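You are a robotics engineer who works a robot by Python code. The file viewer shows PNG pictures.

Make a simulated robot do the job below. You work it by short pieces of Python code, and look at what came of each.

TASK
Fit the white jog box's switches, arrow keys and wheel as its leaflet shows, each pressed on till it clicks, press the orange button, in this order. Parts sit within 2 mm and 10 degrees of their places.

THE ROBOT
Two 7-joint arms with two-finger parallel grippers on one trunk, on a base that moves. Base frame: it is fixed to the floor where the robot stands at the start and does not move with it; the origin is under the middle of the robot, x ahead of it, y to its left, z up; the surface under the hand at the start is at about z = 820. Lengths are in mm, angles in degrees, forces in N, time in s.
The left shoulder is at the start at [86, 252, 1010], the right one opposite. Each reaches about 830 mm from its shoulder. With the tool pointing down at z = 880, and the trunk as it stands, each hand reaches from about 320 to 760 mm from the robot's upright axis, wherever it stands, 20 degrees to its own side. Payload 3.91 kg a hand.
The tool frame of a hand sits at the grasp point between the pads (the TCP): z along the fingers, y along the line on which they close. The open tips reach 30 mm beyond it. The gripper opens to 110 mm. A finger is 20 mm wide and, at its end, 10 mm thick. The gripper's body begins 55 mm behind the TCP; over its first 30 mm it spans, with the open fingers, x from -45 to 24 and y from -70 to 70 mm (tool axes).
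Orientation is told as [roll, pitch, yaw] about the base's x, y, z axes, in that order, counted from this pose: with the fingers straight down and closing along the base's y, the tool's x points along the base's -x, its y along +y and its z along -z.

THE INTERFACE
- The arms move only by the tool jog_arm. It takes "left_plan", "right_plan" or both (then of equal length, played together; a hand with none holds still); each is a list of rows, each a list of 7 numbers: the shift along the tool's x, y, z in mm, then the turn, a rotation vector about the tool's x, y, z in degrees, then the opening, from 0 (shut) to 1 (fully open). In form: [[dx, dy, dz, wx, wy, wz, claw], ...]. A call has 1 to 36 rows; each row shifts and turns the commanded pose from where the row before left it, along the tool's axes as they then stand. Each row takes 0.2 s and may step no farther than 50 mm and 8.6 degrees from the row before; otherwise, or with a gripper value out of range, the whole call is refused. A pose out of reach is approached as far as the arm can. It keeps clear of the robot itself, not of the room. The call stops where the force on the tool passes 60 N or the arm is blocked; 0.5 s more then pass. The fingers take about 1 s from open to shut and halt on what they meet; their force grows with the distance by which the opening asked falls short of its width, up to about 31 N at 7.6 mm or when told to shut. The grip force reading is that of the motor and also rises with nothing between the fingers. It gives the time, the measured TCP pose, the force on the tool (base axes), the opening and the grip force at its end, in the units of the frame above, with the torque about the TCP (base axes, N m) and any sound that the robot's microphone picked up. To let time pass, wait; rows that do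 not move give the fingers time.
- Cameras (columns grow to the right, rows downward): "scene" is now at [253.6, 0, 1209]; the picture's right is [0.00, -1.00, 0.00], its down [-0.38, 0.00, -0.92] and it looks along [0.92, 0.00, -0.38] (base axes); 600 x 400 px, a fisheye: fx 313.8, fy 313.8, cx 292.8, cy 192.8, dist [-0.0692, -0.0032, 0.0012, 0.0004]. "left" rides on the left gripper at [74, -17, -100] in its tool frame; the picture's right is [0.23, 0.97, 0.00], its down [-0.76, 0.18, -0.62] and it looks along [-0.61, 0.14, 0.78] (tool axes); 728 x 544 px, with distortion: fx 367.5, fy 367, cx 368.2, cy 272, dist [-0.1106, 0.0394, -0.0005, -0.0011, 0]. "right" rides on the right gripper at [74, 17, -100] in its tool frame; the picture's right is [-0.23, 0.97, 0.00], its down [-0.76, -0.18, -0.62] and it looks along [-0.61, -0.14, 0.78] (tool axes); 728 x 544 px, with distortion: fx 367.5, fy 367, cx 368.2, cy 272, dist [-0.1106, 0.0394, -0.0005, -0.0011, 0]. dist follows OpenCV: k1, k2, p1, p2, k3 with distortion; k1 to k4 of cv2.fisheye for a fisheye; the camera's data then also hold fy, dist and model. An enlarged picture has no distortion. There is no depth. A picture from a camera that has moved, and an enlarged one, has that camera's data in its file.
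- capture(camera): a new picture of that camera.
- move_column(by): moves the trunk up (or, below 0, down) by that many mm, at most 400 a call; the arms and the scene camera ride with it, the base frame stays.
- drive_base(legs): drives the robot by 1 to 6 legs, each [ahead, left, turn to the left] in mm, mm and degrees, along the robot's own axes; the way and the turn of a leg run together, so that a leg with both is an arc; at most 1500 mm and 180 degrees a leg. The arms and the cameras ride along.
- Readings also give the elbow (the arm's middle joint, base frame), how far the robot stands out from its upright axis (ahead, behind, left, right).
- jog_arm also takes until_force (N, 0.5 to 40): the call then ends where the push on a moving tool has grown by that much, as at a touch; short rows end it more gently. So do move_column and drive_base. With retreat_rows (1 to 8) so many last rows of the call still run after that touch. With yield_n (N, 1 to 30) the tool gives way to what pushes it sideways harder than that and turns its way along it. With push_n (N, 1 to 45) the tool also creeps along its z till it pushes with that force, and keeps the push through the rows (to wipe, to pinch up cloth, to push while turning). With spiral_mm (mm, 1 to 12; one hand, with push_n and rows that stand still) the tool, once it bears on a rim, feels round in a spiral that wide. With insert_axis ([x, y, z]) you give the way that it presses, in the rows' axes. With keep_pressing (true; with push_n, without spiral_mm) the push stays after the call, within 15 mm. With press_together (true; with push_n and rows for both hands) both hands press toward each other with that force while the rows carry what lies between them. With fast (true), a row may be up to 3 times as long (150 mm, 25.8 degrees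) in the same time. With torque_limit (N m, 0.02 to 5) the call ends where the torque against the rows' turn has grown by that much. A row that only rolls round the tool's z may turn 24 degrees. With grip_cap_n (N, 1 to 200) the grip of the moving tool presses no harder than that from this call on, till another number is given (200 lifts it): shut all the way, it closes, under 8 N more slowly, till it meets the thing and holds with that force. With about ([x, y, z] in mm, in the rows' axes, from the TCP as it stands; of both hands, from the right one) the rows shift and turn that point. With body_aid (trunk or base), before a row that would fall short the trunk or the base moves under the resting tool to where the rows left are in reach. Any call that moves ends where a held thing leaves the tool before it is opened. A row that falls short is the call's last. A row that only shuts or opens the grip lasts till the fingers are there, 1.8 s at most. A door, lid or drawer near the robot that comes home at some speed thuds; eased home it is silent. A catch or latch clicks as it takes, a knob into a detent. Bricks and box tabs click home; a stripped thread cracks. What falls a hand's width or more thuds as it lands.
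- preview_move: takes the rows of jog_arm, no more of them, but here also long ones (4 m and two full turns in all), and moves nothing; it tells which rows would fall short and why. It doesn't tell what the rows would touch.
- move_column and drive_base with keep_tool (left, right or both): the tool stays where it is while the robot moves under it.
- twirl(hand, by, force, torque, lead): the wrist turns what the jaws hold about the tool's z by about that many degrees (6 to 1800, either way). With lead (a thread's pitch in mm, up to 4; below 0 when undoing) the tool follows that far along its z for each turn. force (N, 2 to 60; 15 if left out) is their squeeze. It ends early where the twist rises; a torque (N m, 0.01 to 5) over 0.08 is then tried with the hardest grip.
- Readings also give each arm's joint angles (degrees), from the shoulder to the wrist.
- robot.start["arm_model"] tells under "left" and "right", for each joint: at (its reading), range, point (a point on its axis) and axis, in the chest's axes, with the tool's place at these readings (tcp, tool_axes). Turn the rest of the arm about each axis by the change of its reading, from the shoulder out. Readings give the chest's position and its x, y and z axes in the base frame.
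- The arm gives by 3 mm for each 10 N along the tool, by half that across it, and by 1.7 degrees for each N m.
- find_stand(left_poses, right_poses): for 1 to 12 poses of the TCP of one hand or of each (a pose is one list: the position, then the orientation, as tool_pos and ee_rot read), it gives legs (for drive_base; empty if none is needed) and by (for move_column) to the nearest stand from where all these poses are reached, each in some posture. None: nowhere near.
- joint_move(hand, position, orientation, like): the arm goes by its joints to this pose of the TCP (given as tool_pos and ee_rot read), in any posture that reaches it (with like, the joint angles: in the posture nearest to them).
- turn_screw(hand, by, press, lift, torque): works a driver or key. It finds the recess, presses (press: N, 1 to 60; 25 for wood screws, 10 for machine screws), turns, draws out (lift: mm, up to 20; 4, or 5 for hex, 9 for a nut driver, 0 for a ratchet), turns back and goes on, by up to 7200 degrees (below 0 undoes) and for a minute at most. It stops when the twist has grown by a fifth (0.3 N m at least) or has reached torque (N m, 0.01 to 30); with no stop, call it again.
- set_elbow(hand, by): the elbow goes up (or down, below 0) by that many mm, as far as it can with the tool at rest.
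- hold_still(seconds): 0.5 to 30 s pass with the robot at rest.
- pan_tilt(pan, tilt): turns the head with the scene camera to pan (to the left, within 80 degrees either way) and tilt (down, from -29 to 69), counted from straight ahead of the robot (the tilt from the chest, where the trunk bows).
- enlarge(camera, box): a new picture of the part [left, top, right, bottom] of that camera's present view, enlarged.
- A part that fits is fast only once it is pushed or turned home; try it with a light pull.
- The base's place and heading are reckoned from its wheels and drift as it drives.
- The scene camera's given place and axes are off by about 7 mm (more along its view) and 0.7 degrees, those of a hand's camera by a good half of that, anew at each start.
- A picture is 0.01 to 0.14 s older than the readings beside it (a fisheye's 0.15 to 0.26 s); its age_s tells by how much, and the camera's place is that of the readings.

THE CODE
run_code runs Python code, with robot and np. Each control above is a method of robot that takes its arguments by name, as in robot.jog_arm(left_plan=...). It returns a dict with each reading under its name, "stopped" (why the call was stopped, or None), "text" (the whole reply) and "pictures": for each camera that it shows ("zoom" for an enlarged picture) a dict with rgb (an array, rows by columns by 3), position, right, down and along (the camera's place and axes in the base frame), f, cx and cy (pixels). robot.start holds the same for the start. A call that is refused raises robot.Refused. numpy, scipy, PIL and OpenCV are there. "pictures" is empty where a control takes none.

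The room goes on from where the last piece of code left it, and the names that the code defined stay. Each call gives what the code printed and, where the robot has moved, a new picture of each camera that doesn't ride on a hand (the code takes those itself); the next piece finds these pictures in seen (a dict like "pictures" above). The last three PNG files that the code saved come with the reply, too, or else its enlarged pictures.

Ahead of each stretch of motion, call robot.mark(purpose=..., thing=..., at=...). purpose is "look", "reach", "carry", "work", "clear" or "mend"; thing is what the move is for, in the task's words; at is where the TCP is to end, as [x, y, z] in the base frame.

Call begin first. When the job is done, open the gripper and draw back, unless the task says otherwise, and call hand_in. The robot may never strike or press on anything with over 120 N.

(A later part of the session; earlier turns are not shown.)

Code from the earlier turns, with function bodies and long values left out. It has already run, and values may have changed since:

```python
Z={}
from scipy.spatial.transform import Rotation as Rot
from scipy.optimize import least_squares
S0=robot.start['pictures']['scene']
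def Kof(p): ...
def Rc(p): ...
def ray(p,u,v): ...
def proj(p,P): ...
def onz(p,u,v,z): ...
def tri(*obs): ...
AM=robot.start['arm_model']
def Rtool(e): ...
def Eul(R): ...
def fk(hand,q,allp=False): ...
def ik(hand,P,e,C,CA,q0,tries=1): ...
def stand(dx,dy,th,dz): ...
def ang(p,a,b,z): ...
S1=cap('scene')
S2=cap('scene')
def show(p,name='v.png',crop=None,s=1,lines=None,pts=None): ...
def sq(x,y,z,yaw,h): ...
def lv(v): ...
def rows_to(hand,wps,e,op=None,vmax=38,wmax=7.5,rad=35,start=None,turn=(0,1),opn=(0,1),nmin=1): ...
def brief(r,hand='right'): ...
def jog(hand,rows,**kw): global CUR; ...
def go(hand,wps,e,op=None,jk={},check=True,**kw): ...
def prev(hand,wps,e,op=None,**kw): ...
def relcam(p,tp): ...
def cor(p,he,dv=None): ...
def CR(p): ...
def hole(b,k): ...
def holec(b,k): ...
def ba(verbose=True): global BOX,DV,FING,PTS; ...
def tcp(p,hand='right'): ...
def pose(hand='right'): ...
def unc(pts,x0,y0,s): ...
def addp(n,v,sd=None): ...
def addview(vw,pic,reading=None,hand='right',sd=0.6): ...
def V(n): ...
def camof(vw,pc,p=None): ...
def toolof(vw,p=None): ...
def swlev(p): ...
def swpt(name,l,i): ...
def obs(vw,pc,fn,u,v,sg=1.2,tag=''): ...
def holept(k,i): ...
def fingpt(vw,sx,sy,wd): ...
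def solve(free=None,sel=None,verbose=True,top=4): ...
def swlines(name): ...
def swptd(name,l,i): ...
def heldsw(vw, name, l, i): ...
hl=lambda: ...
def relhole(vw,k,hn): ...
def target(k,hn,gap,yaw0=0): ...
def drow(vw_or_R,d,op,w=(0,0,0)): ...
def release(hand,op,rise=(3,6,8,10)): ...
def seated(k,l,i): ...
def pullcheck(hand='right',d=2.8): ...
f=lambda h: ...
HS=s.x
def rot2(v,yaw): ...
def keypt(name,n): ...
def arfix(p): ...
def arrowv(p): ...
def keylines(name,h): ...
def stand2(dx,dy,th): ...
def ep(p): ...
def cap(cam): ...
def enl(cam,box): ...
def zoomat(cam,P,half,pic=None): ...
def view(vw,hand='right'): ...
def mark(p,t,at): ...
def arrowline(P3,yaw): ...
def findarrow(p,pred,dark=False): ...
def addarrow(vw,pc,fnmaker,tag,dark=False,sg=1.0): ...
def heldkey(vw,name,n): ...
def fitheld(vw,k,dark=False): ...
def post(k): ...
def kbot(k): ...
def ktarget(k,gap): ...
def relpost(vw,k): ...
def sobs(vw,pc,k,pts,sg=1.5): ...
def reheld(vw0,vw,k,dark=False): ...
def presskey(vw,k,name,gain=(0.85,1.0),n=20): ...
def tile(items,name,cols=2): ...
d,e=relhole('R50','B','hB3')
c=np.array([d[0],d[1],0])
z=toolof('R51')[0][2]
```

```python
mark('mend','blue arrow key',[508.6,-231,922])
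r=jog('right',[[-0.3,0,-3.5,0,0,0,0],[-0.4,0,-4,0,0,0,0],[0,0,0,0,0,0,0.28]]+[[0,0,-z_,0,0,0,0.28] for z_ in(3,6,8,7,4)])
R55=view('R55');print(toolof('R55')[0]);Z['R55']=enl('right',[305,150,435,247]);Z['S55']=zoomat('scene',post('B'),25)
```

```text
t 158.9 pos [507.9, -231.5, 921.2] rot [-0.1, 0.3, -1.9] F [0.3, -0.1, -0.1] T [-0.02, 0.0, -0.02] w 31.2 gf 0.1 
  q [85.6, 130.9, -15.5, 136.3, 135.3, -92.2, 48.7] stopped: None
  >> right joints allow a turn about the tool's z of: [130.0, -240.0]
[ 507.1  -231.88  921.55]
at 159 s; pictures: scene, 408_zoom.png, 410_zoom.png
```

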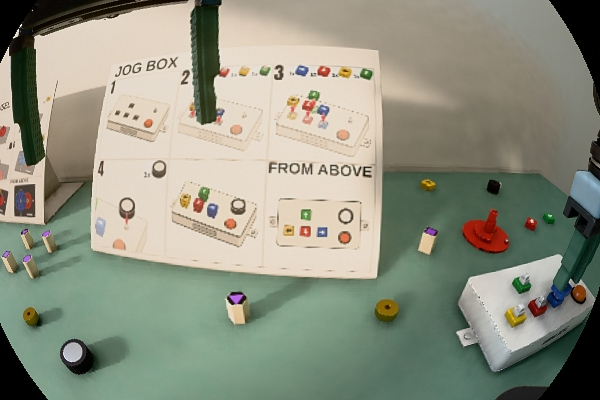

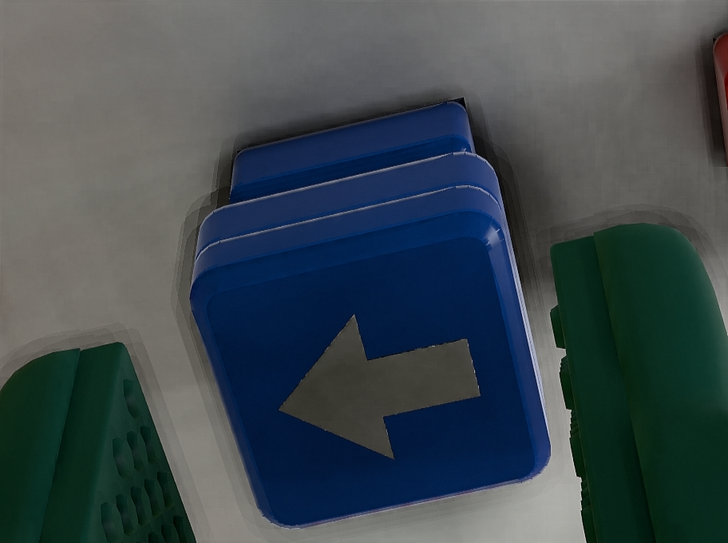

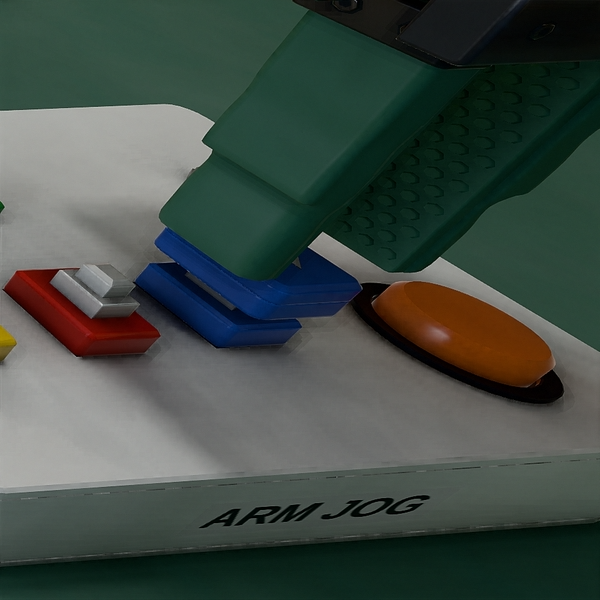

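```python
mark('work','blue arrow key',[508.9,-230.8,913])
r=jog('right',[[0,0,0,0,0,0,0]]+[drow('R55',d_,0) for d_ in([0.6,0.4,-1.5],[0.2,0.1,-2.5],[0,0,-2.5],[0,0,-2],[0,0,-1.5])])
r=jog('right',[[0,0,0,0,0,0,0]]*8,push_n=38)
R56=view('R56');print(toolof('R56')[0]);Z['R56']=enl('right',[305,150,435,247]);Z['S56']=zoomat('scene',post('B'),25)
```

```text
t 160.9 pos [509.6, -231.0, 913.8] rot [0.0, 0.0, -1.8] F [0.5, -0.8, 11.4] T [-0.05, 0.05, 0.02] w 0.2 gf 22.6 
  q [85.5, 130.5, -16.4, 137.2, 134.2, -91.1, 49.2] stopped: None
  >> right joints allow a turn about the tool's z of: [130.0, -240.0]
t 162.7 pos [509.3, -231.1, 913.4] rot [-0.1, -0.5, -1.9] F [-0.9, 0.3, 38.5] T [-0.03, 0.0, 0.03] w 0.2 gf 22.4 
  q [86.1, 130.5, -17.1, 137.4, 133.7, -90.7, 49.1] stopped: None
  >> left_mean force: [-0.05, -0.02, 0.29]
  >> right_mean force: [-0.56, -0.35, 33.67]
  >> right joints allow a turn about the tool's z of: [130.0, -240.0]
[ 508.21 -230.22  914.23]
at 163 s; pictures: scene, 415_zoom.png, 417_zoom.png
```

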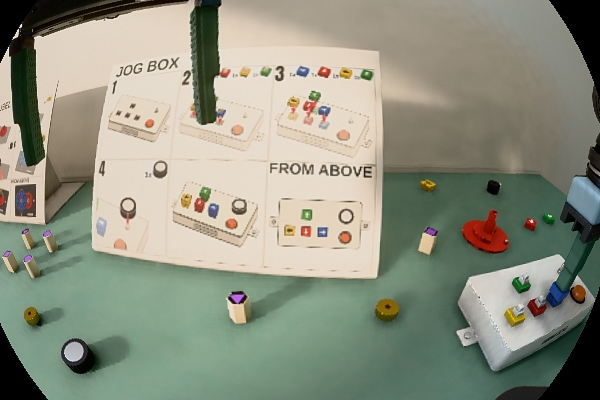

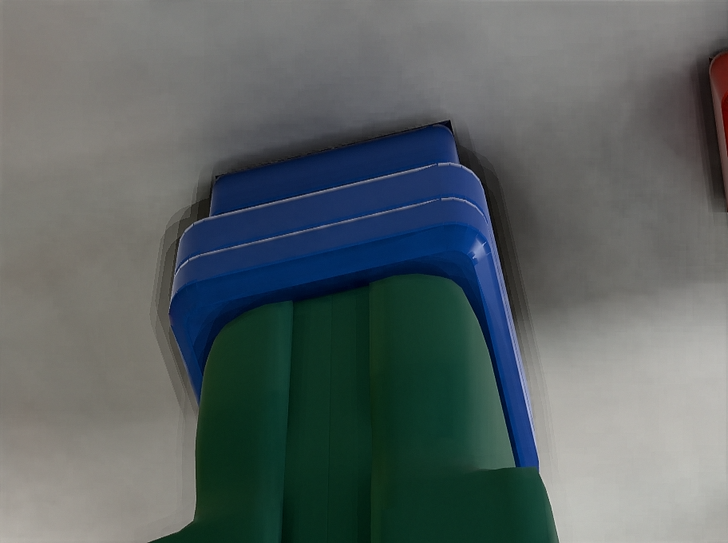

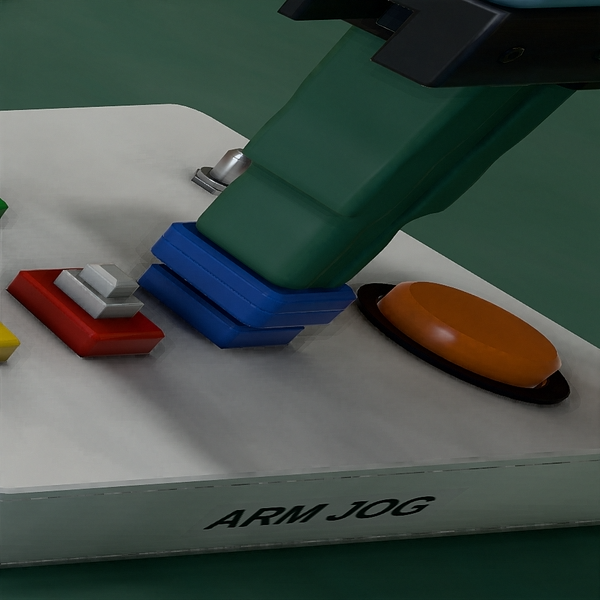

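```python
r=jog('right',[[0,0,-2,0,0,0,0]]*4+[[0,0,0,0,0,0,0]]*2)
Z['R57']=enl('right',[305,150,435,247])
tile([('R56',(190,95,490,215),2.5),('R57',(190,95,490,215),2.5),('R55',(200,75,500,195),2.5),('R37',(190,90,490,210),2.5)],'b.png')
```

```text
t 164.0 pos [509.2, -231.4, 913.7] rot [0.2, -0.5, -1.9] F [1.5, 1.0, 17.6] T [0.02, -0.1, 0.03] w 0.2 gf 22.6 
  q [86.4, 130.7, -17.1, 137.4, 134.0, -90.8, 49.1] stopped: None
  >> left_mean force: [0.11, -0.15, 0.14]
  >> right_mean force: [2.19, 1.15, 17.53]
  >> right joints allow a turn about the tool's z of: [130.0, -240.0]
at 164 s; pictures: scene, b.png
```

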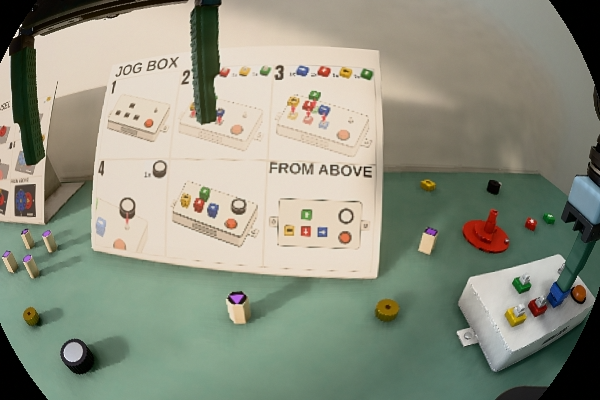

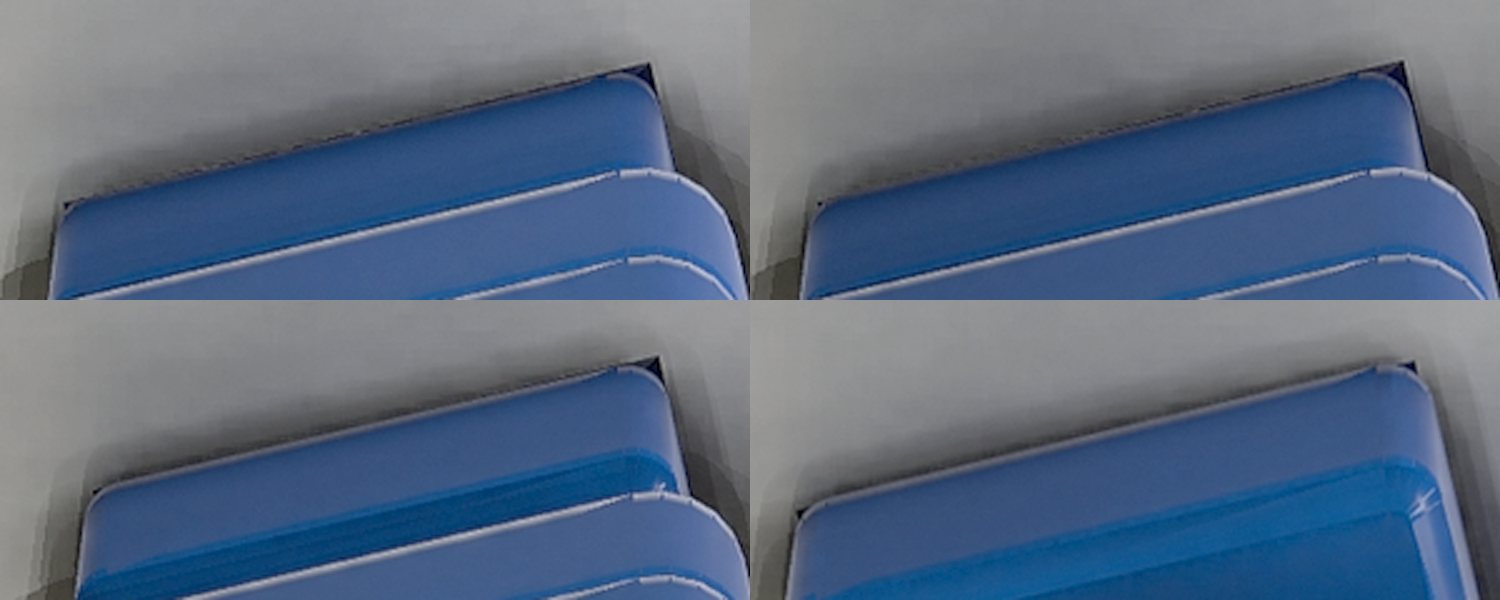

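```python
def bluemask(p):
    im=p['rgb'].astype(float);return np.clip((im[...,2]-im[...,0])/(im.sum(2)+20)*4,0,1)
def redmask(p):
    im=p['rgb'].astype(float);return np.clip((im[...,0]-im[...,2])/(im.sum(2)+20)*3,0,1)
def reg(A,B,box):
    x0,y0,x1,y1=box;best=None
    from scipy.ndimage import shift as sh,gaussian_filter as gf
    a=gf(A[y0-12:y1+12,x0-12:x1+12],0.8);b=gf(B[y0-12:y1+12,x0-12:x1+12],0.8)
    f=lambda d:(sh(a,(d[1],d[0]),order=1)-b)[12:-12,12:-12].ravel()
    return least_squares(f,[0.3,-0.3],diff_step=None).x
p=cor(Z['S37'],HS);c=hole(V('box'),'B')+[-10,0,0]
print('px per mm',[(proj(p,c+d)-proj(p,c))[0] for d in np.eye(3)])
for k in('S38','S41','S43','S47','S48','S52','S55','S56'):
    r0=reg(redmask(Z['S37']),redmask(Z[k]),(40,310,170,370));b1=reg(bluemask(Z['S37']),bluemask(Z[k]),(215,334,305,358));print(k,r0,b1,b1-r0)
tile([(k,(130,255,320,360),3.7) for k in('S37','S55','S56','S48')],'a.png')
tile([('S45',(120,255,300,360),7)],'b.png',1)
```

```text
px per mm [array([-4.48, -3.36]), array([-3.08,  0.31]), array([ 2.17, -2.16])]
S38 [0.7  0.35] [4.67 2.44] [3.97 2.09]
S41 [ 0.16 -0.06] [-1.06 -0.8 ] [-1.22 -0.74]
S43 [4.31 1.03] [3.87 0.3 ] [-0.43 -0.74]
S47 [4.5  1.38] [5.61 2.92] [1.11 1.54]
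S48 [4.39 0.75] [4.94 1.82] [0.55 1.07]
S52 [5.32 1.33] [4.76 0.74] [-0.57 -0.59]
S55 [-0.43 -0.16] [ 0.31 -0.6 ] [ 0.74 -0.45]
S56 [3.64 0.36] [ 3.54 -0.05] [-0.1  -0.41]
at 164 s; pictures: a.png, b.png
```

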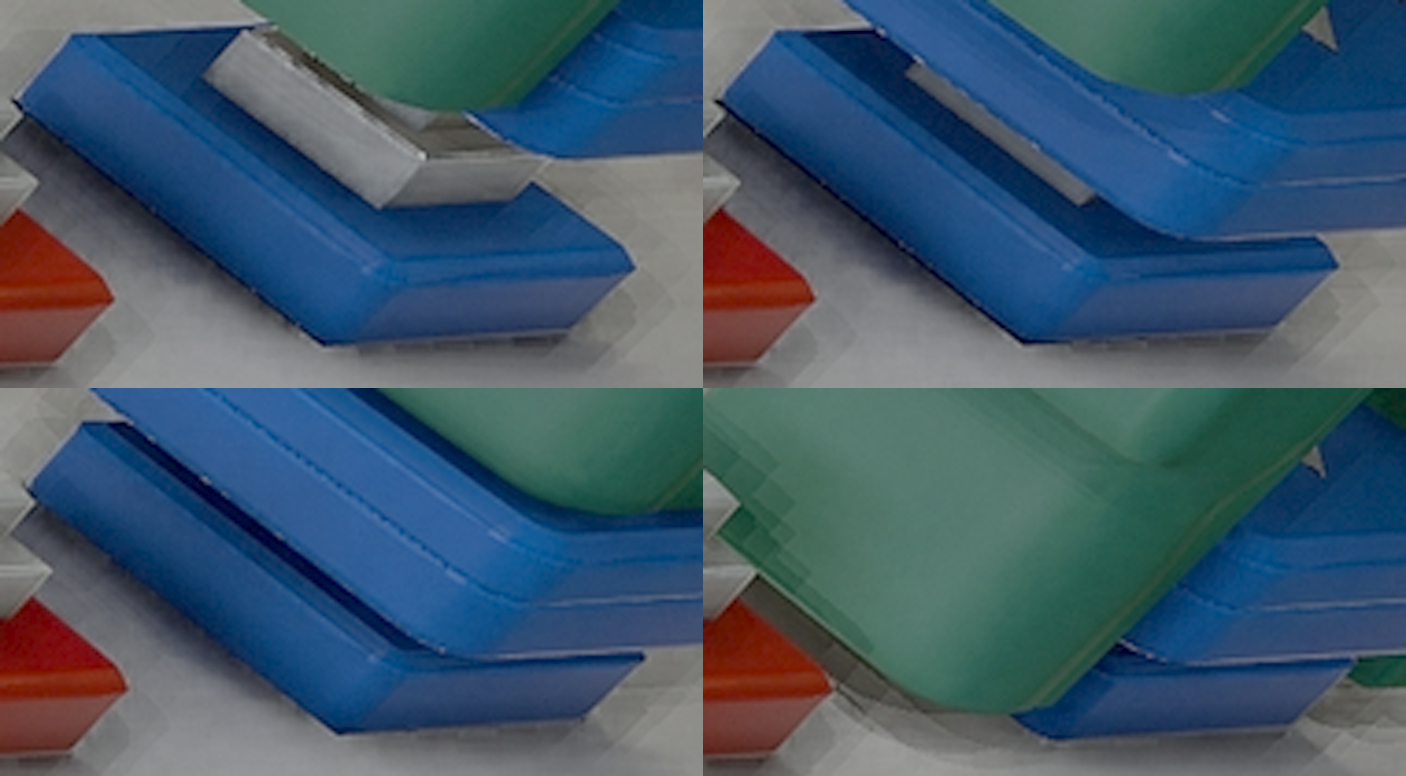

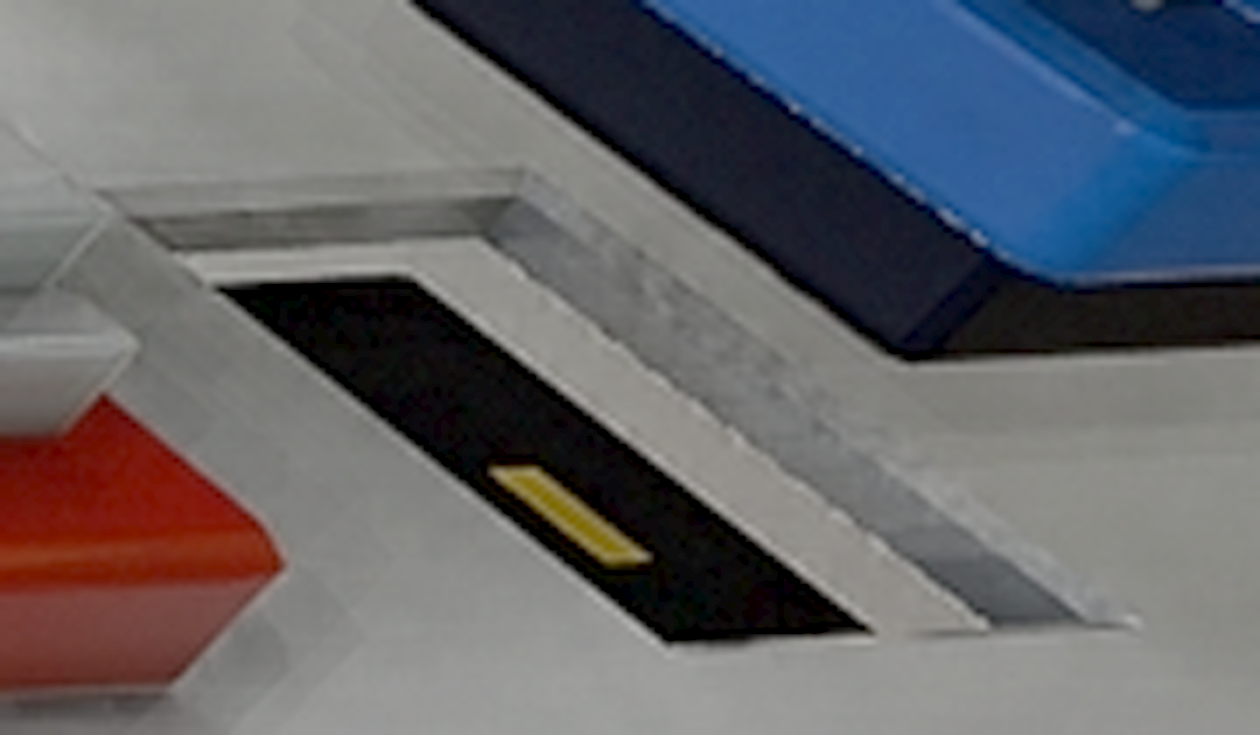

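```python
r=robot.hold_still(seconds=4);CUR=r;brief(r)
```

```text
t 168.0 pos [508.3, -231.7, 914.4] rot [0.2, -0.6, -2.0] F [0.9, 0.8, 18.7] T [0.01, -0.03, -0.03] w 0.2 gf 22.9 
  q [86.4, 130.7, -17.1, 137.4, 134.1, -90.8, 49.1] stopped: None
  >> left_mean force: [0.0, -0.08, -0.11]
  >> right_mean force: [1.61, 1.14, 17.83]
at 168 s; pictures: scene
```

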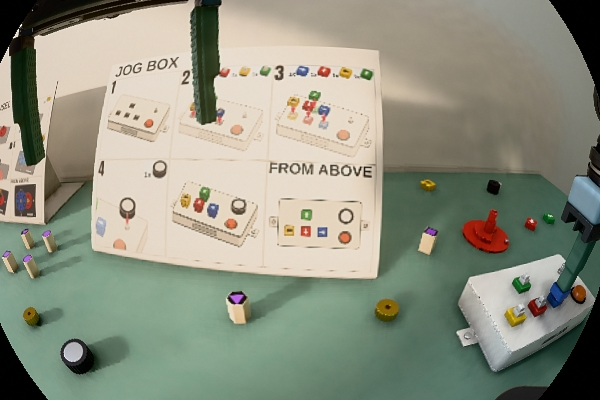

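```python
r=jog('right',[[0,0.5,0,0,0,0,0]]*3+[[0,0,0,0,0,0,0]]*2,push_n=10)
Z['R58']=enl('right',[305,150,435,247])
tile([('R57',(190,95,490,215),2.5),('R58',(190,95,490,215),2.5)],'b.png')
```

```text
t 169.2 pos [507.4, -231.0, 914.5] rot [-0.1, -0.2, -1.9] F [-0.9, -2.8, 10.2] T [-0.13, 0.0, 0.0] w 0.2 gf 23.2 
  q [85.6, 130.6, -16.3, 137.4, 134.2, -90.9, 49.4] stopped: None
  >> left_mean force: [-0.34, 0.15, -0.11]
  >> right_mean force: [-0.18, -2.65, 10.26]
  >> right joints allow a turn about the tool's z of: [130.0, -240.0]
at 169 s; pictures: scene, b.png
```

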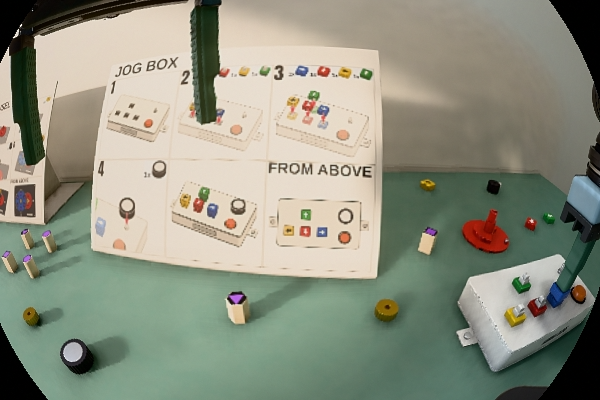

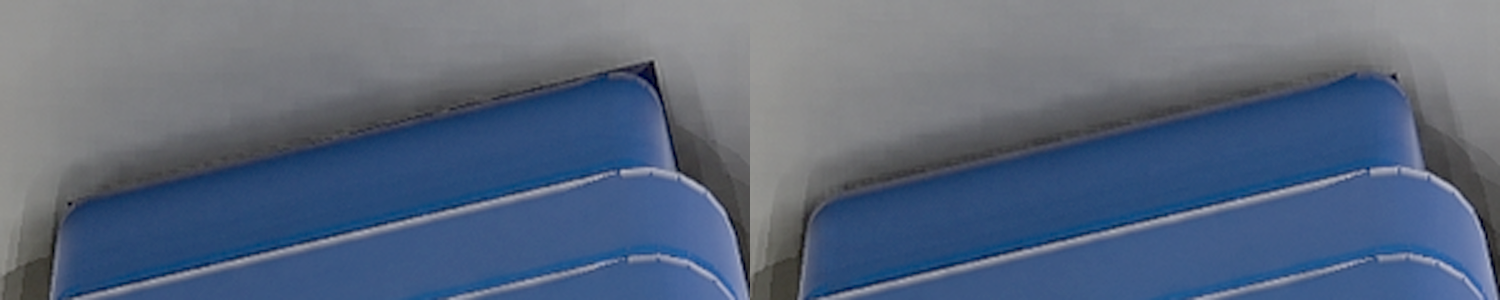

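```python
r=jog('right',[[0,-0.4,0,0,0,0,0]]*2+[[0,0,0,0,0,0,0]]*5,push_n=32)
Z['R59']=enl('right',[305,150,435,247])
if 'snap' not in r['text']:
    r=jog('right',[[-0.3,0,-2,0,0,0,0]]*3+[[0,0,0,0,0,0,0]]*2)
Z['R60']=enl('right',[305,150,435,247])
tile([('R59',(190,95,490,215),2.5),('R60',(190,95,490,215),2.5)],'b.png')
```

```text
t 170.8 pos [507.1, -230.9, 914.2] rot [0.0, -0.5, -2.0] F [0.4, -1.2, 31.2] T [-0.05, 0.05, -0.02] w 0.2 gf 23.1 
  q [86.0, 130.6, -16.8, 137.5, 133.9, -90.7, 49.4] stopped: None
  >> left_mean force: [0.11, 0.0, -0.09]
  >> right_mean force: [-0.34, -1.41, 31.43]
  >> right joints allow a turn about the tool's z of: [130.0, -240.0]
t 171.9 pos [507.6, -230.8, 914.3] rot [0.0, -0.2, -2.0] F [-2.7, -1.0, 18.0] T [-0.02, 0.12, 0.01] w 0.2 gf 22.7 
  q [85.6, 130.5, -16.5, 137.3, 134.2, -90.9, 49.3] stopped: None
  >> left_mean force: [-0.01, 0.13, -0.33]
  >> right_mean force: [-2.12, -0.81, 17.12]
  >> right joints allow a turn about the tool's z of: [130.0, -240.0]
at 172 s; pictures: scene, b.png
```

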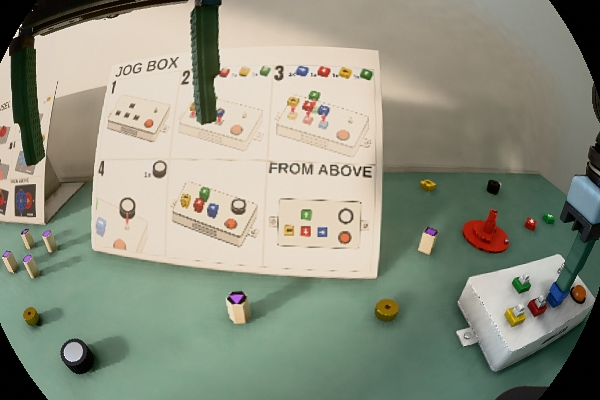

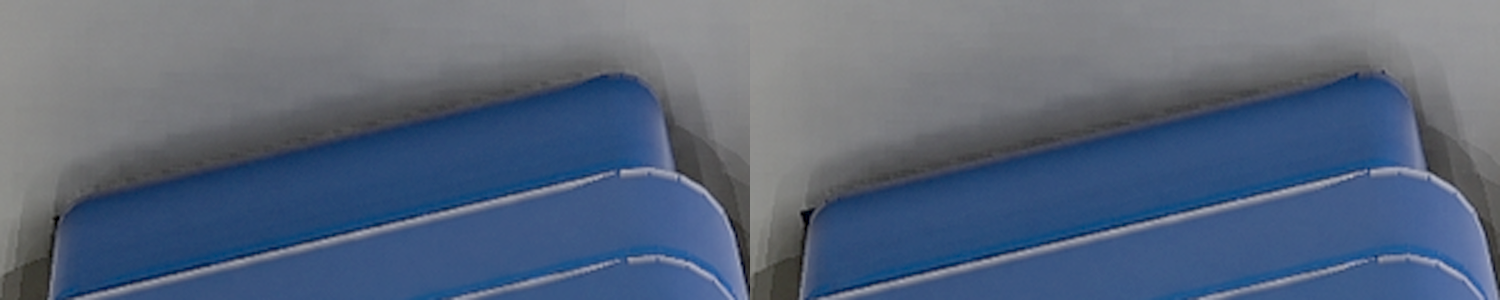

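```python
mark('mend','blue switch',[508.8,-230.8,908])
r=jog('right',[[0.3,0,-4,0,0,0,0],[0.2,0,-5,0,0,0,0],[0,0,-3.5,0,0,0,0],[0,0,0,0,0,0,0.3]])
R61=view('R61');P,R=toolof('R61');print(P)
r=go('right',[[508.0,-230.9,908.5]],[0,0,-1.7],0.3,start=(P,R),vmax=5,jk=dict(until_force=4))
if r['stopped'] is None:
    r=jog('right',[[0,0,0,0,0,0,0]]+[[0,0,-z_,0,0,0,0] for z_ in(1.5,2.5,4,5,5,5,3,1.5)])
R62=view('R62');print(toolof('R62')[0]);Z['R62']=enl('right',[305,130,435,227]);Z['S62']=zoomat('scene',post('B'),25)
Z['R62r']=zoomat('right',post('R')-[0,0,8],61,R62)
```

```text
t 173.2 pos [508.3, -231.4, 920.2] rot [0.1, 0.0, -1.9] F [-0.3, 0.0, 0.2] T [0.02, 0.02, 0.01] w 33.0 gf 0.1 
  q [85.3, 130.8, -15.4, 136.4, 135.1, -91.7, 49.0] stopped: None
  >> right joints allow a turn about the tool's z of: [130.0, -240.0]
[ 507.78 -230.67  920.84]
t 174.4 pos [508.5, -232.7, 907.7] rot [0.1, 0.1, -1.9] F [0.5, 0.0, -0.4] T [-0.01, 0.01, -0.03] w 33.0 gf 0.1 
  q [86.0, 130.4, -17.7, 138.1, 133.5, -90.3, 49.4] stopped: None
  >> right joints allow a turn about the tool's z of: [130.0, -240.0]
t 176.7 pos [509.6, -230.6, 935.7] rot [0.0, 0.0, -1.9] F [0.0, 0.4, 0.6] T [0.02, 0.01, 0.01] w 24.3 gf 30.9 
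  q [84.6, 131.4, -13.0, 134.4, 136.9, -93.6, 48.4] stopped: None
  >> right joints allow a turn about the tool's z of: [130.0, -240.0]
[ 507.97 -231.15  935.95]
at 177 s; pictures: scene, 437_zoom.png, 439_zoom.png, 440_zoom.png
```

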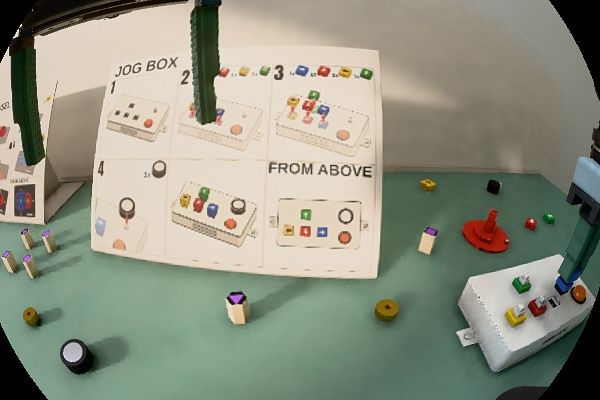

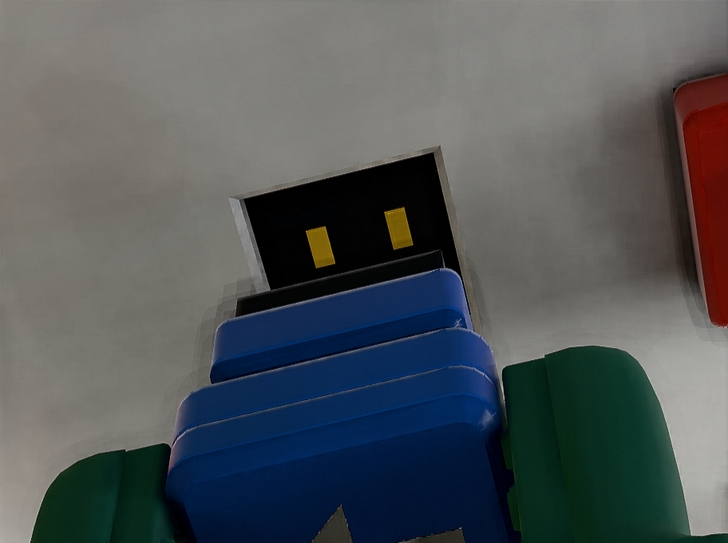

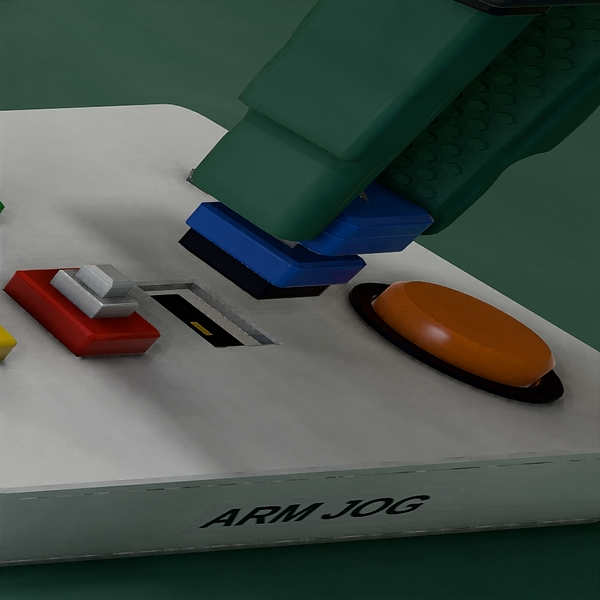

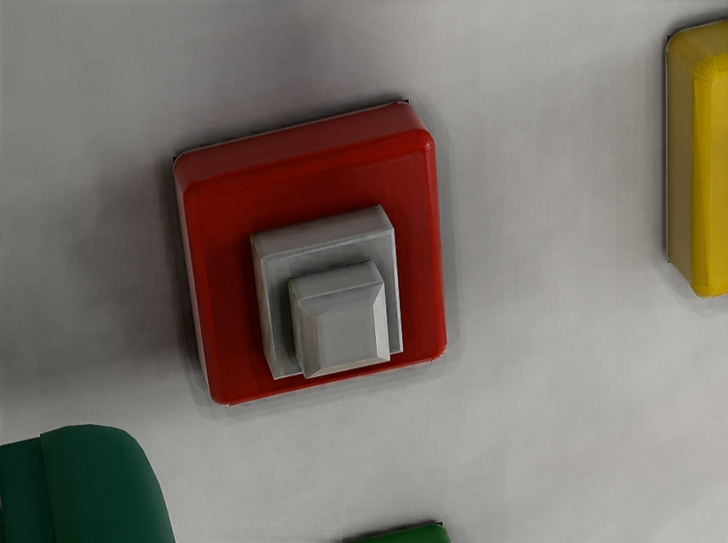

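```python
sobs('R62','R62r','R',[('h',2,173,158),('h',1,409,99),(3,2,250,236),(3,1,380,204),(4,2,260,259),(4,1,394,229),(4,0,403,351),(4,3,274,380),(6,2,297,301),(6,1,384,281),(6,0,390,360),(6,3,305,379),(7,2,316,316),(7,1,373,304)])
sobs('R62','R62r','G',[('h',1,441,522)]);sobs('R62','R62','B',[('h',2,228,198),('h',1,440,145)])
solve(['dvR62'],lambda o:o[0]=='R62')
addp('hB4',[0,0,55.6,0.3],[3,1,0.5,0.7])
for l,i,u,v in [(0,2,237,299),(0,1,441,250)]:obs('R62','R62',heldsw('R62','hB4',l,i),u,v,1.5,'hB4')
solve(['hB4'],lambda o:o[6]=='hB4')
print(relhole('R62','B','hB4'))
T,e=target('B','hB4',2.5)
go('right',[T],e,0,start=toolof('R62'),vmax=5,jk=dict(until_force=3))
R63=view('R63');print(T,toolof('R63')[0]);Z['R63']=enl('right',[305,130,435,227])
Z['R63r']=zoomat('right',post('R')-[0,0,8],61,R63)
```

```text
dvR62 [ 0.05 -0.02 -0.04  0.87  1.17 -0.53] sd [0.07 0.07 0.07 0.26 0.25 0.3 ]
rms 0.68 [('R62r', 'sR32', np.float64(1.4)), ('R62', 'B2', np.float64(1.0)), ('R62r', 'sR63', np.float64(1.0)), ('R62r', 'R1', np.float64(0.8))]
hB4 [-0.19  0.01 55.65  0.32] sd [0.23 0.13 0.48 0.46]
rms 0.25 [('R62', 'hB4', np.float64(0.3)), ('R62', 'hB4', np.float64(0.2))]
(array([ -0.07,  -0.31, -20.45]), array([ 0.08,  0.05, -1.71]))
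t 178.3 pos [508.3, -232.0, 918.1] rot [0.1, 0.0, -1.9] F [0.7, 0.6, 0.3] T [-0.02, 0.0, 0.0] w 24.3 gf 30.7 
  q [85.7, 130.7, -16.1, 136.8, 134.7, -91.5, 49.0] stopped: None
  >> right joints allow a turn about the tool's z of: [130.0, -240.0]
[ 508.7  -230.79  917.73] [ 507.6  -231.74  918.22]
at 178 s; pictures: scene, 444_zoom.png, 445_zoom.png
```

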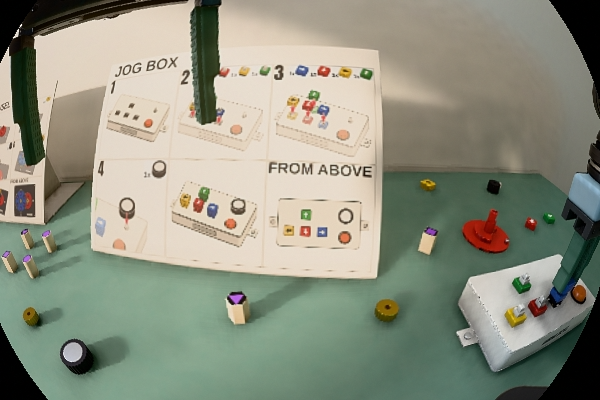

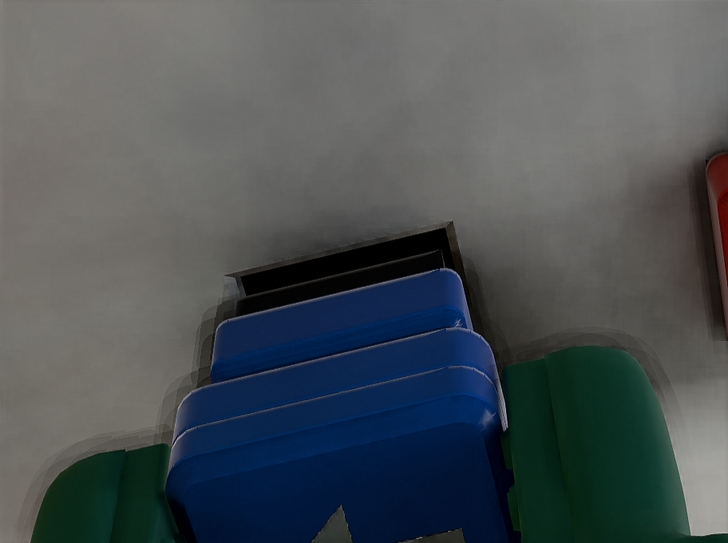

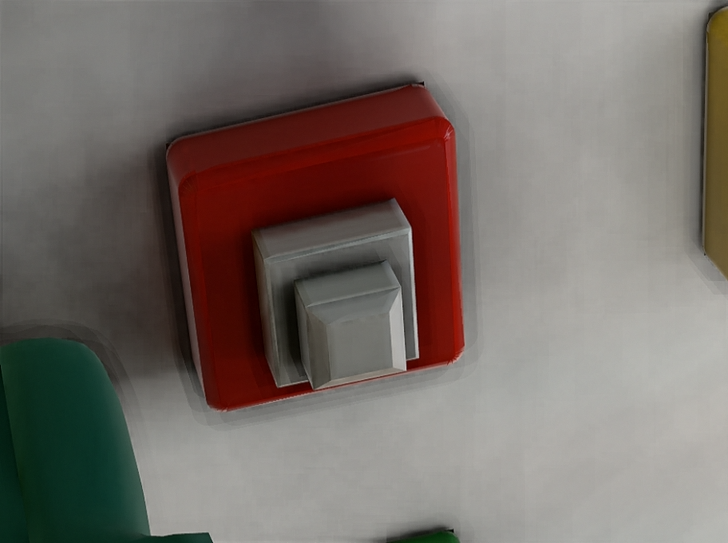

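```python
sobs('R63','R63r','R',[('h',2,166,144),('h',1,424,81),(3,2,252,231),(3,1,394,198),(4,2,264,259),(4,1,410,227),(4,0,419,357),(4,3,277,387),(6,2,305,305),(6,1,400,285),(6,0,406,369),(6,3,314,390),(7,2,326,323),(7,1,389,310)])
sobs('R63','R63r','G',[('h',1,453,529)]);sobs('R63','R63','B',[('h',2,224,275),('h',1,452,221)])
solve(['dvR63'],lambda o:o[0]=='R63')
d,e=relhole('R63','B','hB4');print(d,e)
c=np.array([d[0]*0.8,d[1],0]);assert np.linalg.norm(c)<1.5
mark('work','blue switch',[508.7,-230.8,905])
r=jog('right',[drow('R63',d_,0) for d_ in(c*0.7+[0,0,-1],c*0.3+[0,0,-1.5],[0,0,-1.5])],until_force=5)
r=jog('right',[[0,0,0,0,0,0,0]]*8,push_n=25)
R64=view('R64');print(toolof('R64')[0]);Z['R64']=enl('right',[305,140,435,237]);Z['S64']=zoomat('scene',post('B'),25)
```

```text
dvR63 [ 0.04 -0.01 -0.01  0.4   0.38 -0.35] sd [0.07 0.07 0.06 0.24 0.22 0.26]
rms 0.71 [('R63r', 'sR32', np.float64(1.4)), ('R63r', 'sR63', np.float64(1.2)), ('R63r', 'sR62', np.float64(1.0)), ('R63', 'B1', np.float64(0.8))]
[-0.05  0.21 -2.77] [ 0.12  0.17 -1.83]
t 179.2 pos [509.2, -231.9, 913.4] rot [0.1, 0.1, -1.9] F [0.0, -0.2, 0.3] T [-0.02, -0.02, -0.01] w 24.3 gf 31.3 
  q [85.8, 130.5, -16.8, 137.4, 134.2, -91.0, 49.2] stopped: None
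  >> right joints allow a turn about the tool's z of: [130.0, -240.0]
t 181.0 pos [508.1, -230.6, 904.3] rot [0.0, -0.2, -1.9] F [-1.4, -2.5, 26.8] T [-0.07, 0.05, 0.0] w 24.3 gf 30.6 
  q [86.4, 130.2, -18.5, 138.6, 132.7, -89.6, 49.6] stopped: None
  >> left_mean force: [0.03, -0.08, -0.02]
  >> right_mean force: [-0.68, -0.82, 17.1]
  >> right joints allow a turn about the tool's z of: [130.0, -240.0]
[ 507.01 -230.86  905.24]
at 181 s; pictures: scene, 450_zoom.png, 452_zoom.png
```

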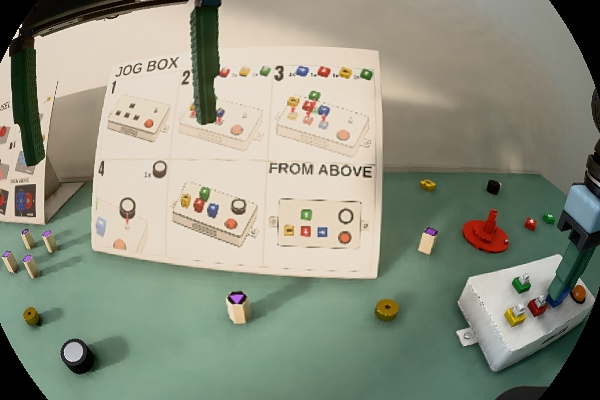

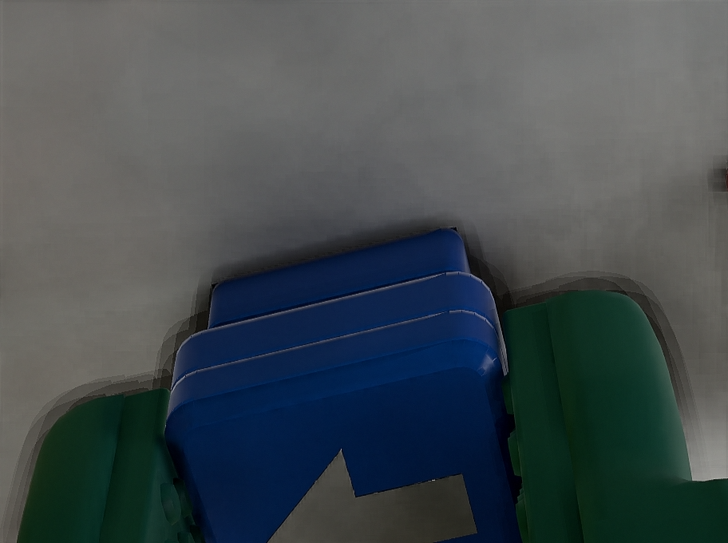

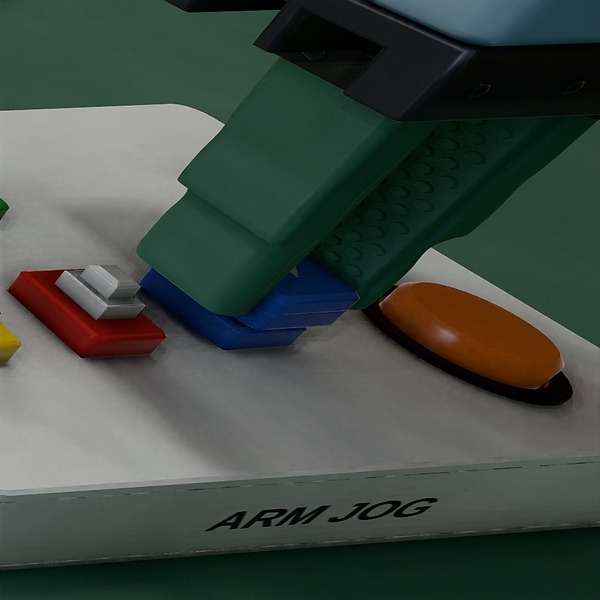

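```python
r=robot.hold_still(seconds=4);CUR=r;brief(r)
```

```text
t 185.0 pos [509.3, -231.4, 905.2] rot [-0.3, -0.4, -2.1] F [-0.3, -0.9, 24.6] T [0.0, 0.07, 0.02] w 24.3 gf 30.8 
  q [85.9, 130.3, -18.1, 138.7, 132.6, -89.6, 49.9] stopped: None
  >> left_mean force: [0.09, 0.03, 0.15]
  >> right_mean force: [-0.77, -0.98, 25.36]
at 185 s; pictures: scene
```

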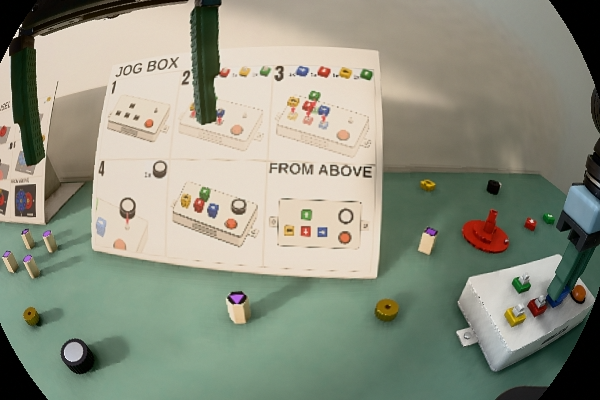

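```python
Cn=np.array(CUR['chest position']);CAn=np.array(CUR['chest axes']).T;qL=CUR['left_joint angles'];print(CUR['left_tool_pos'],CUR['left_ee_rot'],qL)
def leftR(a,up):
    z=np.array([np.cos(np.radians(a)),np.sin(np.radians(a)),0]);x=np.array([0,0,1.*up]);return np.stack([x,np.cross(z,x),z],1)
np.random.seed(0);out=[]
for (sx,sy) in[(590,-110),(600,-60),(560,-130)]:
  for a in(-70,-50):
    for zz in(960,1010):
      for up in(1,-1):
        R=leftR(a,up);P=np.array([sx,sy,zz])-18*R[:,2]
        q,e,m=ik('left',P,Eul(R),Cn,CAn,qL,tries=3);pts=Cn+fk('left',q,True)[2]@CAn.T
        print((sx,sy,zz),a,up,q.round(0),round(e,1),round(m),'elbow',pts[3].round(0),'wrist',pts[5].round(0))
    q,e,m=ik('right',[sx,sy,1020],[0,0,a+90],Cn,CAn,CUR['right_joint angles']);print('   right',q.round(0),round(e,1),round(m))
```

```text
[554.4, 196.8, 1068.9] [-0.2, 4.5, 21.7] [169.4, 1.9, -82.1, 62.6, 127.5, -115.0, 72.5]
solution.py:74: UserWarning: Gimbal lock detected. Setting third angle to zero since it is not possible to uniquely determine all angles.
(590, -110, 960) -70 1 [148.  -4. -96.  99. 150.  14. 137.] 0.0 14 elbow [ 435.  379. 1005.] wrist [519.  86. 960.]
(590, -110, 960) -70 -1 [124.  -6. -76.  99.  47. -19.  38.] 0.0 17 elbow [449. 376. 881.] wrist [519.  85. 960.]
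(590, -110, 1010) -70 1 [155.  -4. -94.  97. 151.  11. 143.] 0.0 13 elbow [ 421.  376. 1044.] wrist [ 519.   86. 1010.]
(590, -110, 1010) -70 -1 [131.  -7. -73.  97.  56. -21.  35.] 0.0 16 elbow [451. 372. 917.] wrist [ 519.   85. 1010.]
   right [  33.  127.   44.  111.  138. -102.   45.] 0.0 13
(590, -110, 960) -50 1 [ 170.  -12. -111.  106.  164.   43.  149.] 22.6 0 elbow [ 394.  315. 1103.] wrist [472.  61. 947.]
(590, -110, 960) -50 -1 [126. -10. -78. 107.  12. -47.  71.] 0.0 13 elbow [453. 350. 889.] wrist [456.  49. 960.]
(590, -110, 1010) -50 1 [ 87. -23. -47. 105.  39. -52. 172.] 87.1 0 elbow [390. 259. 718.] wrist [505. 107. 961.]
(590, -110, 1010) -50 -1 [133. -11. -74. 105.  20. -47.  70.] 0.0 12 elbow [453. 348. 931.] wrist [ 456.   49. 1010.]
   right [  33.  127.   44.  111.  138. -102.   25.] 0.0 13
(600, -60, 960) -70 1 [145.   4. -95. 103. 144.   9. 140.] 0.0 20 elbow [426. 425. 990.] wrist [529. 136. 960.]
(600, -60, 960) -70 -1 [121.   1. -72. 103.  62. -21.  21.] 0.0 24 elbow [437. 413. 862.] wrist [529. 135. 960.]
(600, -60, 1010) -70 1 [152.   4. -93. 100. 146.   6. 145.] 0.0 18 elbow [ 415.  422. 1027.] wrist [ 529.  136. 1010.]
(600, -60, 1010) -70 -1 [126.  -0. -69. 100.  68. -23.  20.] 0.0 23 elbow [442. 409. 896.] wrist [ 529.  135. 1010.]
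   right [  20.  131.   57.  107.  136. -102.   52.] 0.0 13
(600, -60, 960) -50 1 [ 129.   -1.  -80.  112.   13.  -42. -105.] 0.0 22 elbow [444. 402. 906.] wrist [466.  99. 960.]
(600, -60, 960) -50 -1 [122.  -3. -75. 112.  17. -44.  64.] 0.0 20 elbow [444. 393. 867.] wrist [466.  99. 960.]
(600, -60, 1010) -50 1 [ 85. -23. -41. 109.  38. -59. 172.] 62.9 0 elbow [387. 259. 713.] wrist [500. 138. 973.]
(600, -60, 1010) -50 -1 [129.  -4. -71. 110.  25. -45.  63.] 0.0 19 elbow [447. 390. 908.] wrist [ 466.   99. 1010.]
   right [  20.  131.   57.  107.  136. -102.   32.] 0.0 13
(560, -130, 960) -70 1 [152.  -7. -97. 103. 157.  20. 134.] 0.0 7 elbow [ 432.  363. 1022.] wrist [489.  66. 960.]
(560, -130, 960) -70 -1 [125.  -8. -77. 103.  34. -23.  51.] 0.0 15 elbow [451. 363. 885.] wrist [489.  65. 960.]
(560, -130, 1010) -70 1 [ 141.   -7.  -81.  101.   29.  -18. -108.] 0.0 16 elbow [445. 369. 974.] wrist [ 489.   66. 1010.]
(560, -130, 1010) -70 -1 [132.  -9. -74. 101.  43. -24.  49.] 0.0 14 elbow [452. 360. 924.] wrist [ 489.   65. 1010.]
   right [  43.  126.   37.  116.  141. -103.   45.] 0.0 12
(560, -130, 960) -50 1 [ 170.  -14. -109.  108.  164.   46.  148.] 36.6 0 elbow [ 395.  304. 1101.] wrist [452.  47. 939.]
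(560, -130, 960) -50 -1 [128. -14. -80. 109.  10. -52.  75.] 0.0 9 elbow [455. 330. 898.] wrist [426.  29. 960.]
(560, -130, 1010) -50 1 [143. -12. -79. 107.  17. -49. -96.] 0.0 11 elbow [447. 336. 980.] wrist [ 426.   29. 1010.]
(560, -130, 1010) -50 -1 [136. -14. -75. 107.  18. -52.  75.] 0.0 9 elbow [454. 330. 944.] wrist [ 426.   29. 1010.]
   right [  46.  128.   33.  116.  142. -101.   23.] 0.0 14
at 185 s; pictures: none, as the robot has not moved
```

```python
import warnings;warnings.filterwarnings('ignore')
def ikR(hand,P,R,q0):
    rg=np.array(AM[hand]['range']);Pc=CAn.T@(np.array(P)-Cn);Rt=CAn.T@R;mid=rg.mean(1);half=(rg[:,1]-rg[:,0])/2
    def f(q):
        p,R_=fk(hand,q);return np.r_[p-Pc,Rot.from_matrix(R_@Rt.T).as_rotvec()*300,0.3*((q-mid)/half)**3,0.003*(q-q0)]
    s=least_squares(f,np.clip(q0,rg[:,0]+1,rg[:,1]-1),bounds=(rg[:,0],rg[:,1]),max_nfev=100);q=s.x
    return q,np.linalg.norm(s.fun[:6]),np.min(np.minimum(q-rg[:,0],rg[:,1]-q))
print('leaflet',tri((cor(S2,HS),338,277),(cor(S0,HS),308,309))[0],'top R',tri((cor(S2,HS),328,47),(cor(S0,HS),322,139),(cor(S1,HS),325,80)),'top L',tri((cor(S2,HS),67,65),(cor(S0,HS),132,138),(cor(S1,HS),111,91)))
for (sx,sy) in[(570,-110),(540,-110)]:
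  for a in(-62,-70,-80,-92,-100):
    for back in(18,70):
        R=leftR(a,1);P=np.array([sx,sy,985])-back*R[:,2]
        q,e,m=ikR('left',P,R,np.array([160,0,-90,95,135,-10,125.]));pts=Cn+fk('left',q,True)[2]@CAn.T
        print((sx,sy),a,back,q.round(0),round(e,1),round(m),'elbow',pts[3].round(0),'wrist',pts[5].round(0))
```

```text
leaflet [643.04 -22.4  835.89] top R (array([ 790.22,  -48.62, 1091.03]), [0.7, 0.7, 0.3]) top L (array([ 752.01,  300.53, 1106.96]), [6.7, 7.0, 13.1])
(570, -110) -62 18 [ 163.   -6. -101.  106.  164.   28.  139.] 0.0 0 elbow [ 404.  359. 1082.] wrist [472.  74. 985.]
(570, -110) -62 70 [ 164.    3. -102.  117.  164.   30.  137.] 0.0 0 elbow [ 389.  405. 1087.] wrist [448. 120. 985.]
(570, -110) -70 18 [154.  -3. -96. 103. 155.  16. 138.] 0.0 9 elbow [ 423.  380. 1037.] wrist [499.  86. 985.]
(570, -110) -70 70 [154.   5. -97. 112. 154.  16. 138.] 0.0 10 elbow [ 407.  429. 1039.] wrist [481. 134. 985.]
(570, -110) -80 18 [140.  -3. -86.  96. 137.  -3. 143.] 0.0 20 elbow [442. 389. 967.] wrist [534.  95. 985.]
(570, -110) -80 70 [139.   6. -85. 104. 137.  -5. 143.] 0.0 27 elbow [428. 438. 960.] wrist [525. 146. 985.]
(570, -110) -92 18 [126.  -8. -72.  86. 135. -28. 132.] 0.0 15 elbow [452. 364. 891.] wrist [577.  98. 985.]
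(570, -110) -92 70 [124.  -1. -69.  91. 135. -32. 132.] 0.0 22 elbow [442. 406. 880.] wrist [579. 150. 985.]
(570, -110) -100 18 [123. -12. -67.  77. 139. -42. 125.] 0.0 11 elbow [453. 340. 876.] wrist [606.  95. 985.]
(570, -110) -100 70 [121.  -6. -64.  81. 139. -46. 125.] 0.0 17 elbow [447. 376. 866.] wrist [615. 146. 985.]
(540, -110) -62 18 [ 170.   -6. -103.  112.  164.   34.  145.] 0.0 0 elbow [ 385.  349. 1112.] wrist [442.  74. 985.]
(540, -110) -62 70 [ 170.    2. -103.  122.  164.   36.  143.] 0.1 0 elbow [ 372.  396. 1115.] wrist [418. 120. 985.]
(540, -110) -70 18 [157.  -3. -96. 109. 160.  21. 135.] 0.0 4 elbow [ 416.  382. 1052.] wrist [469.  86. 985.]
(540, -110) -70 70 [157.   6. -97. 118. 159.  21. 135.] 0.0 5 elbow [ 399.  431. 1054.] wrist [451. 134. 985.]
(540, -110) -80 18 [145.  -2. -89. 103. 142.   4. 142.] 0.0 21 elbow [434. 396. 994.] wrist [504.  95. 985.]
(540, -110) -80 70 [144.   7. -89. 110. 141.   2. 143.] 0.0 23 elbow [419. 445. 986.] wrist [495. 146. 985.]
(540, -110) -92 18 [128.  -5. -75.  93. 134. -22. 136.] 0.0 18 elbow [449. 379. 903.] wrist [547.  98. 985.]
(540, -110) -92 70 [126.   2. -72.  98. 135. -26. 136.] 0.0 25 elbow [437. 422. 890.] wrist [549. 150. 985.]
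(540, -110) -100 18 [123. -10. -69.  86. 137. -36. 129.] 0.0 13 elbow [452. 356. 877.] wrist [576.  95. 985.]
(540, -110) -100 70 [121.  -3. -66.  89. 138. -41. 128.] 0.0 20 elbow [443. 393. 866.] wrist [585. 146. 985.]
at 185 s; pictures: none, as the robot has not moved
```

```python
def pad(rows,n,op): return rows+[[0,0,0,0,0,0,op]]*(n-len(rows))
P,R=pose();PL,RL=pose('left');print(P,PL,Eul(RL))
MEET=np.array([540,-110,1052.]);Lax=MEET-[0,0,60.3];RLm=leftR(-92,1)
Lpre=Lax-75*RLm[:,2]
rl=rows_to('left',[Lpre],Eul(RLm),0.4,start=(PL,RL),vmax=38,opn=(0,0.4))
st_=(P+[0,0,28],R)
rr_=rows_to('right',[P+[0,0,70],MEET],[0,0,-2],0,start=st_,vmax=30,nmin=12)
n=max(len(rl),len(rr_));print(len(rl),len(rr_))
r=robot.preview_move(left_plan=pad(rl,n,0.4),right_plan=pad([[0,0,-28,0,0,0,0]]+rr_,n,0));print(r['text'])
r=robot.preview_move(left_plan=rl+[[0,0,20,0,0,0,0.4]]*3);print(r['text'])
print(Eul(RLm),Rtool(Eul(RLm))-RLm)
```

```text
[ 508.11 -230.63  905.77] [ 553.09  195.6  1068.66] [-0.07  4.52 21.91]
17 12
every row is in reach
every row is in reach
[-88.  90.   0.] [[-0.  0.  0.]
 [ 0. -0.  0.]
 [ 0. -0.  0.]]
at 185 s; pictures: scene
```

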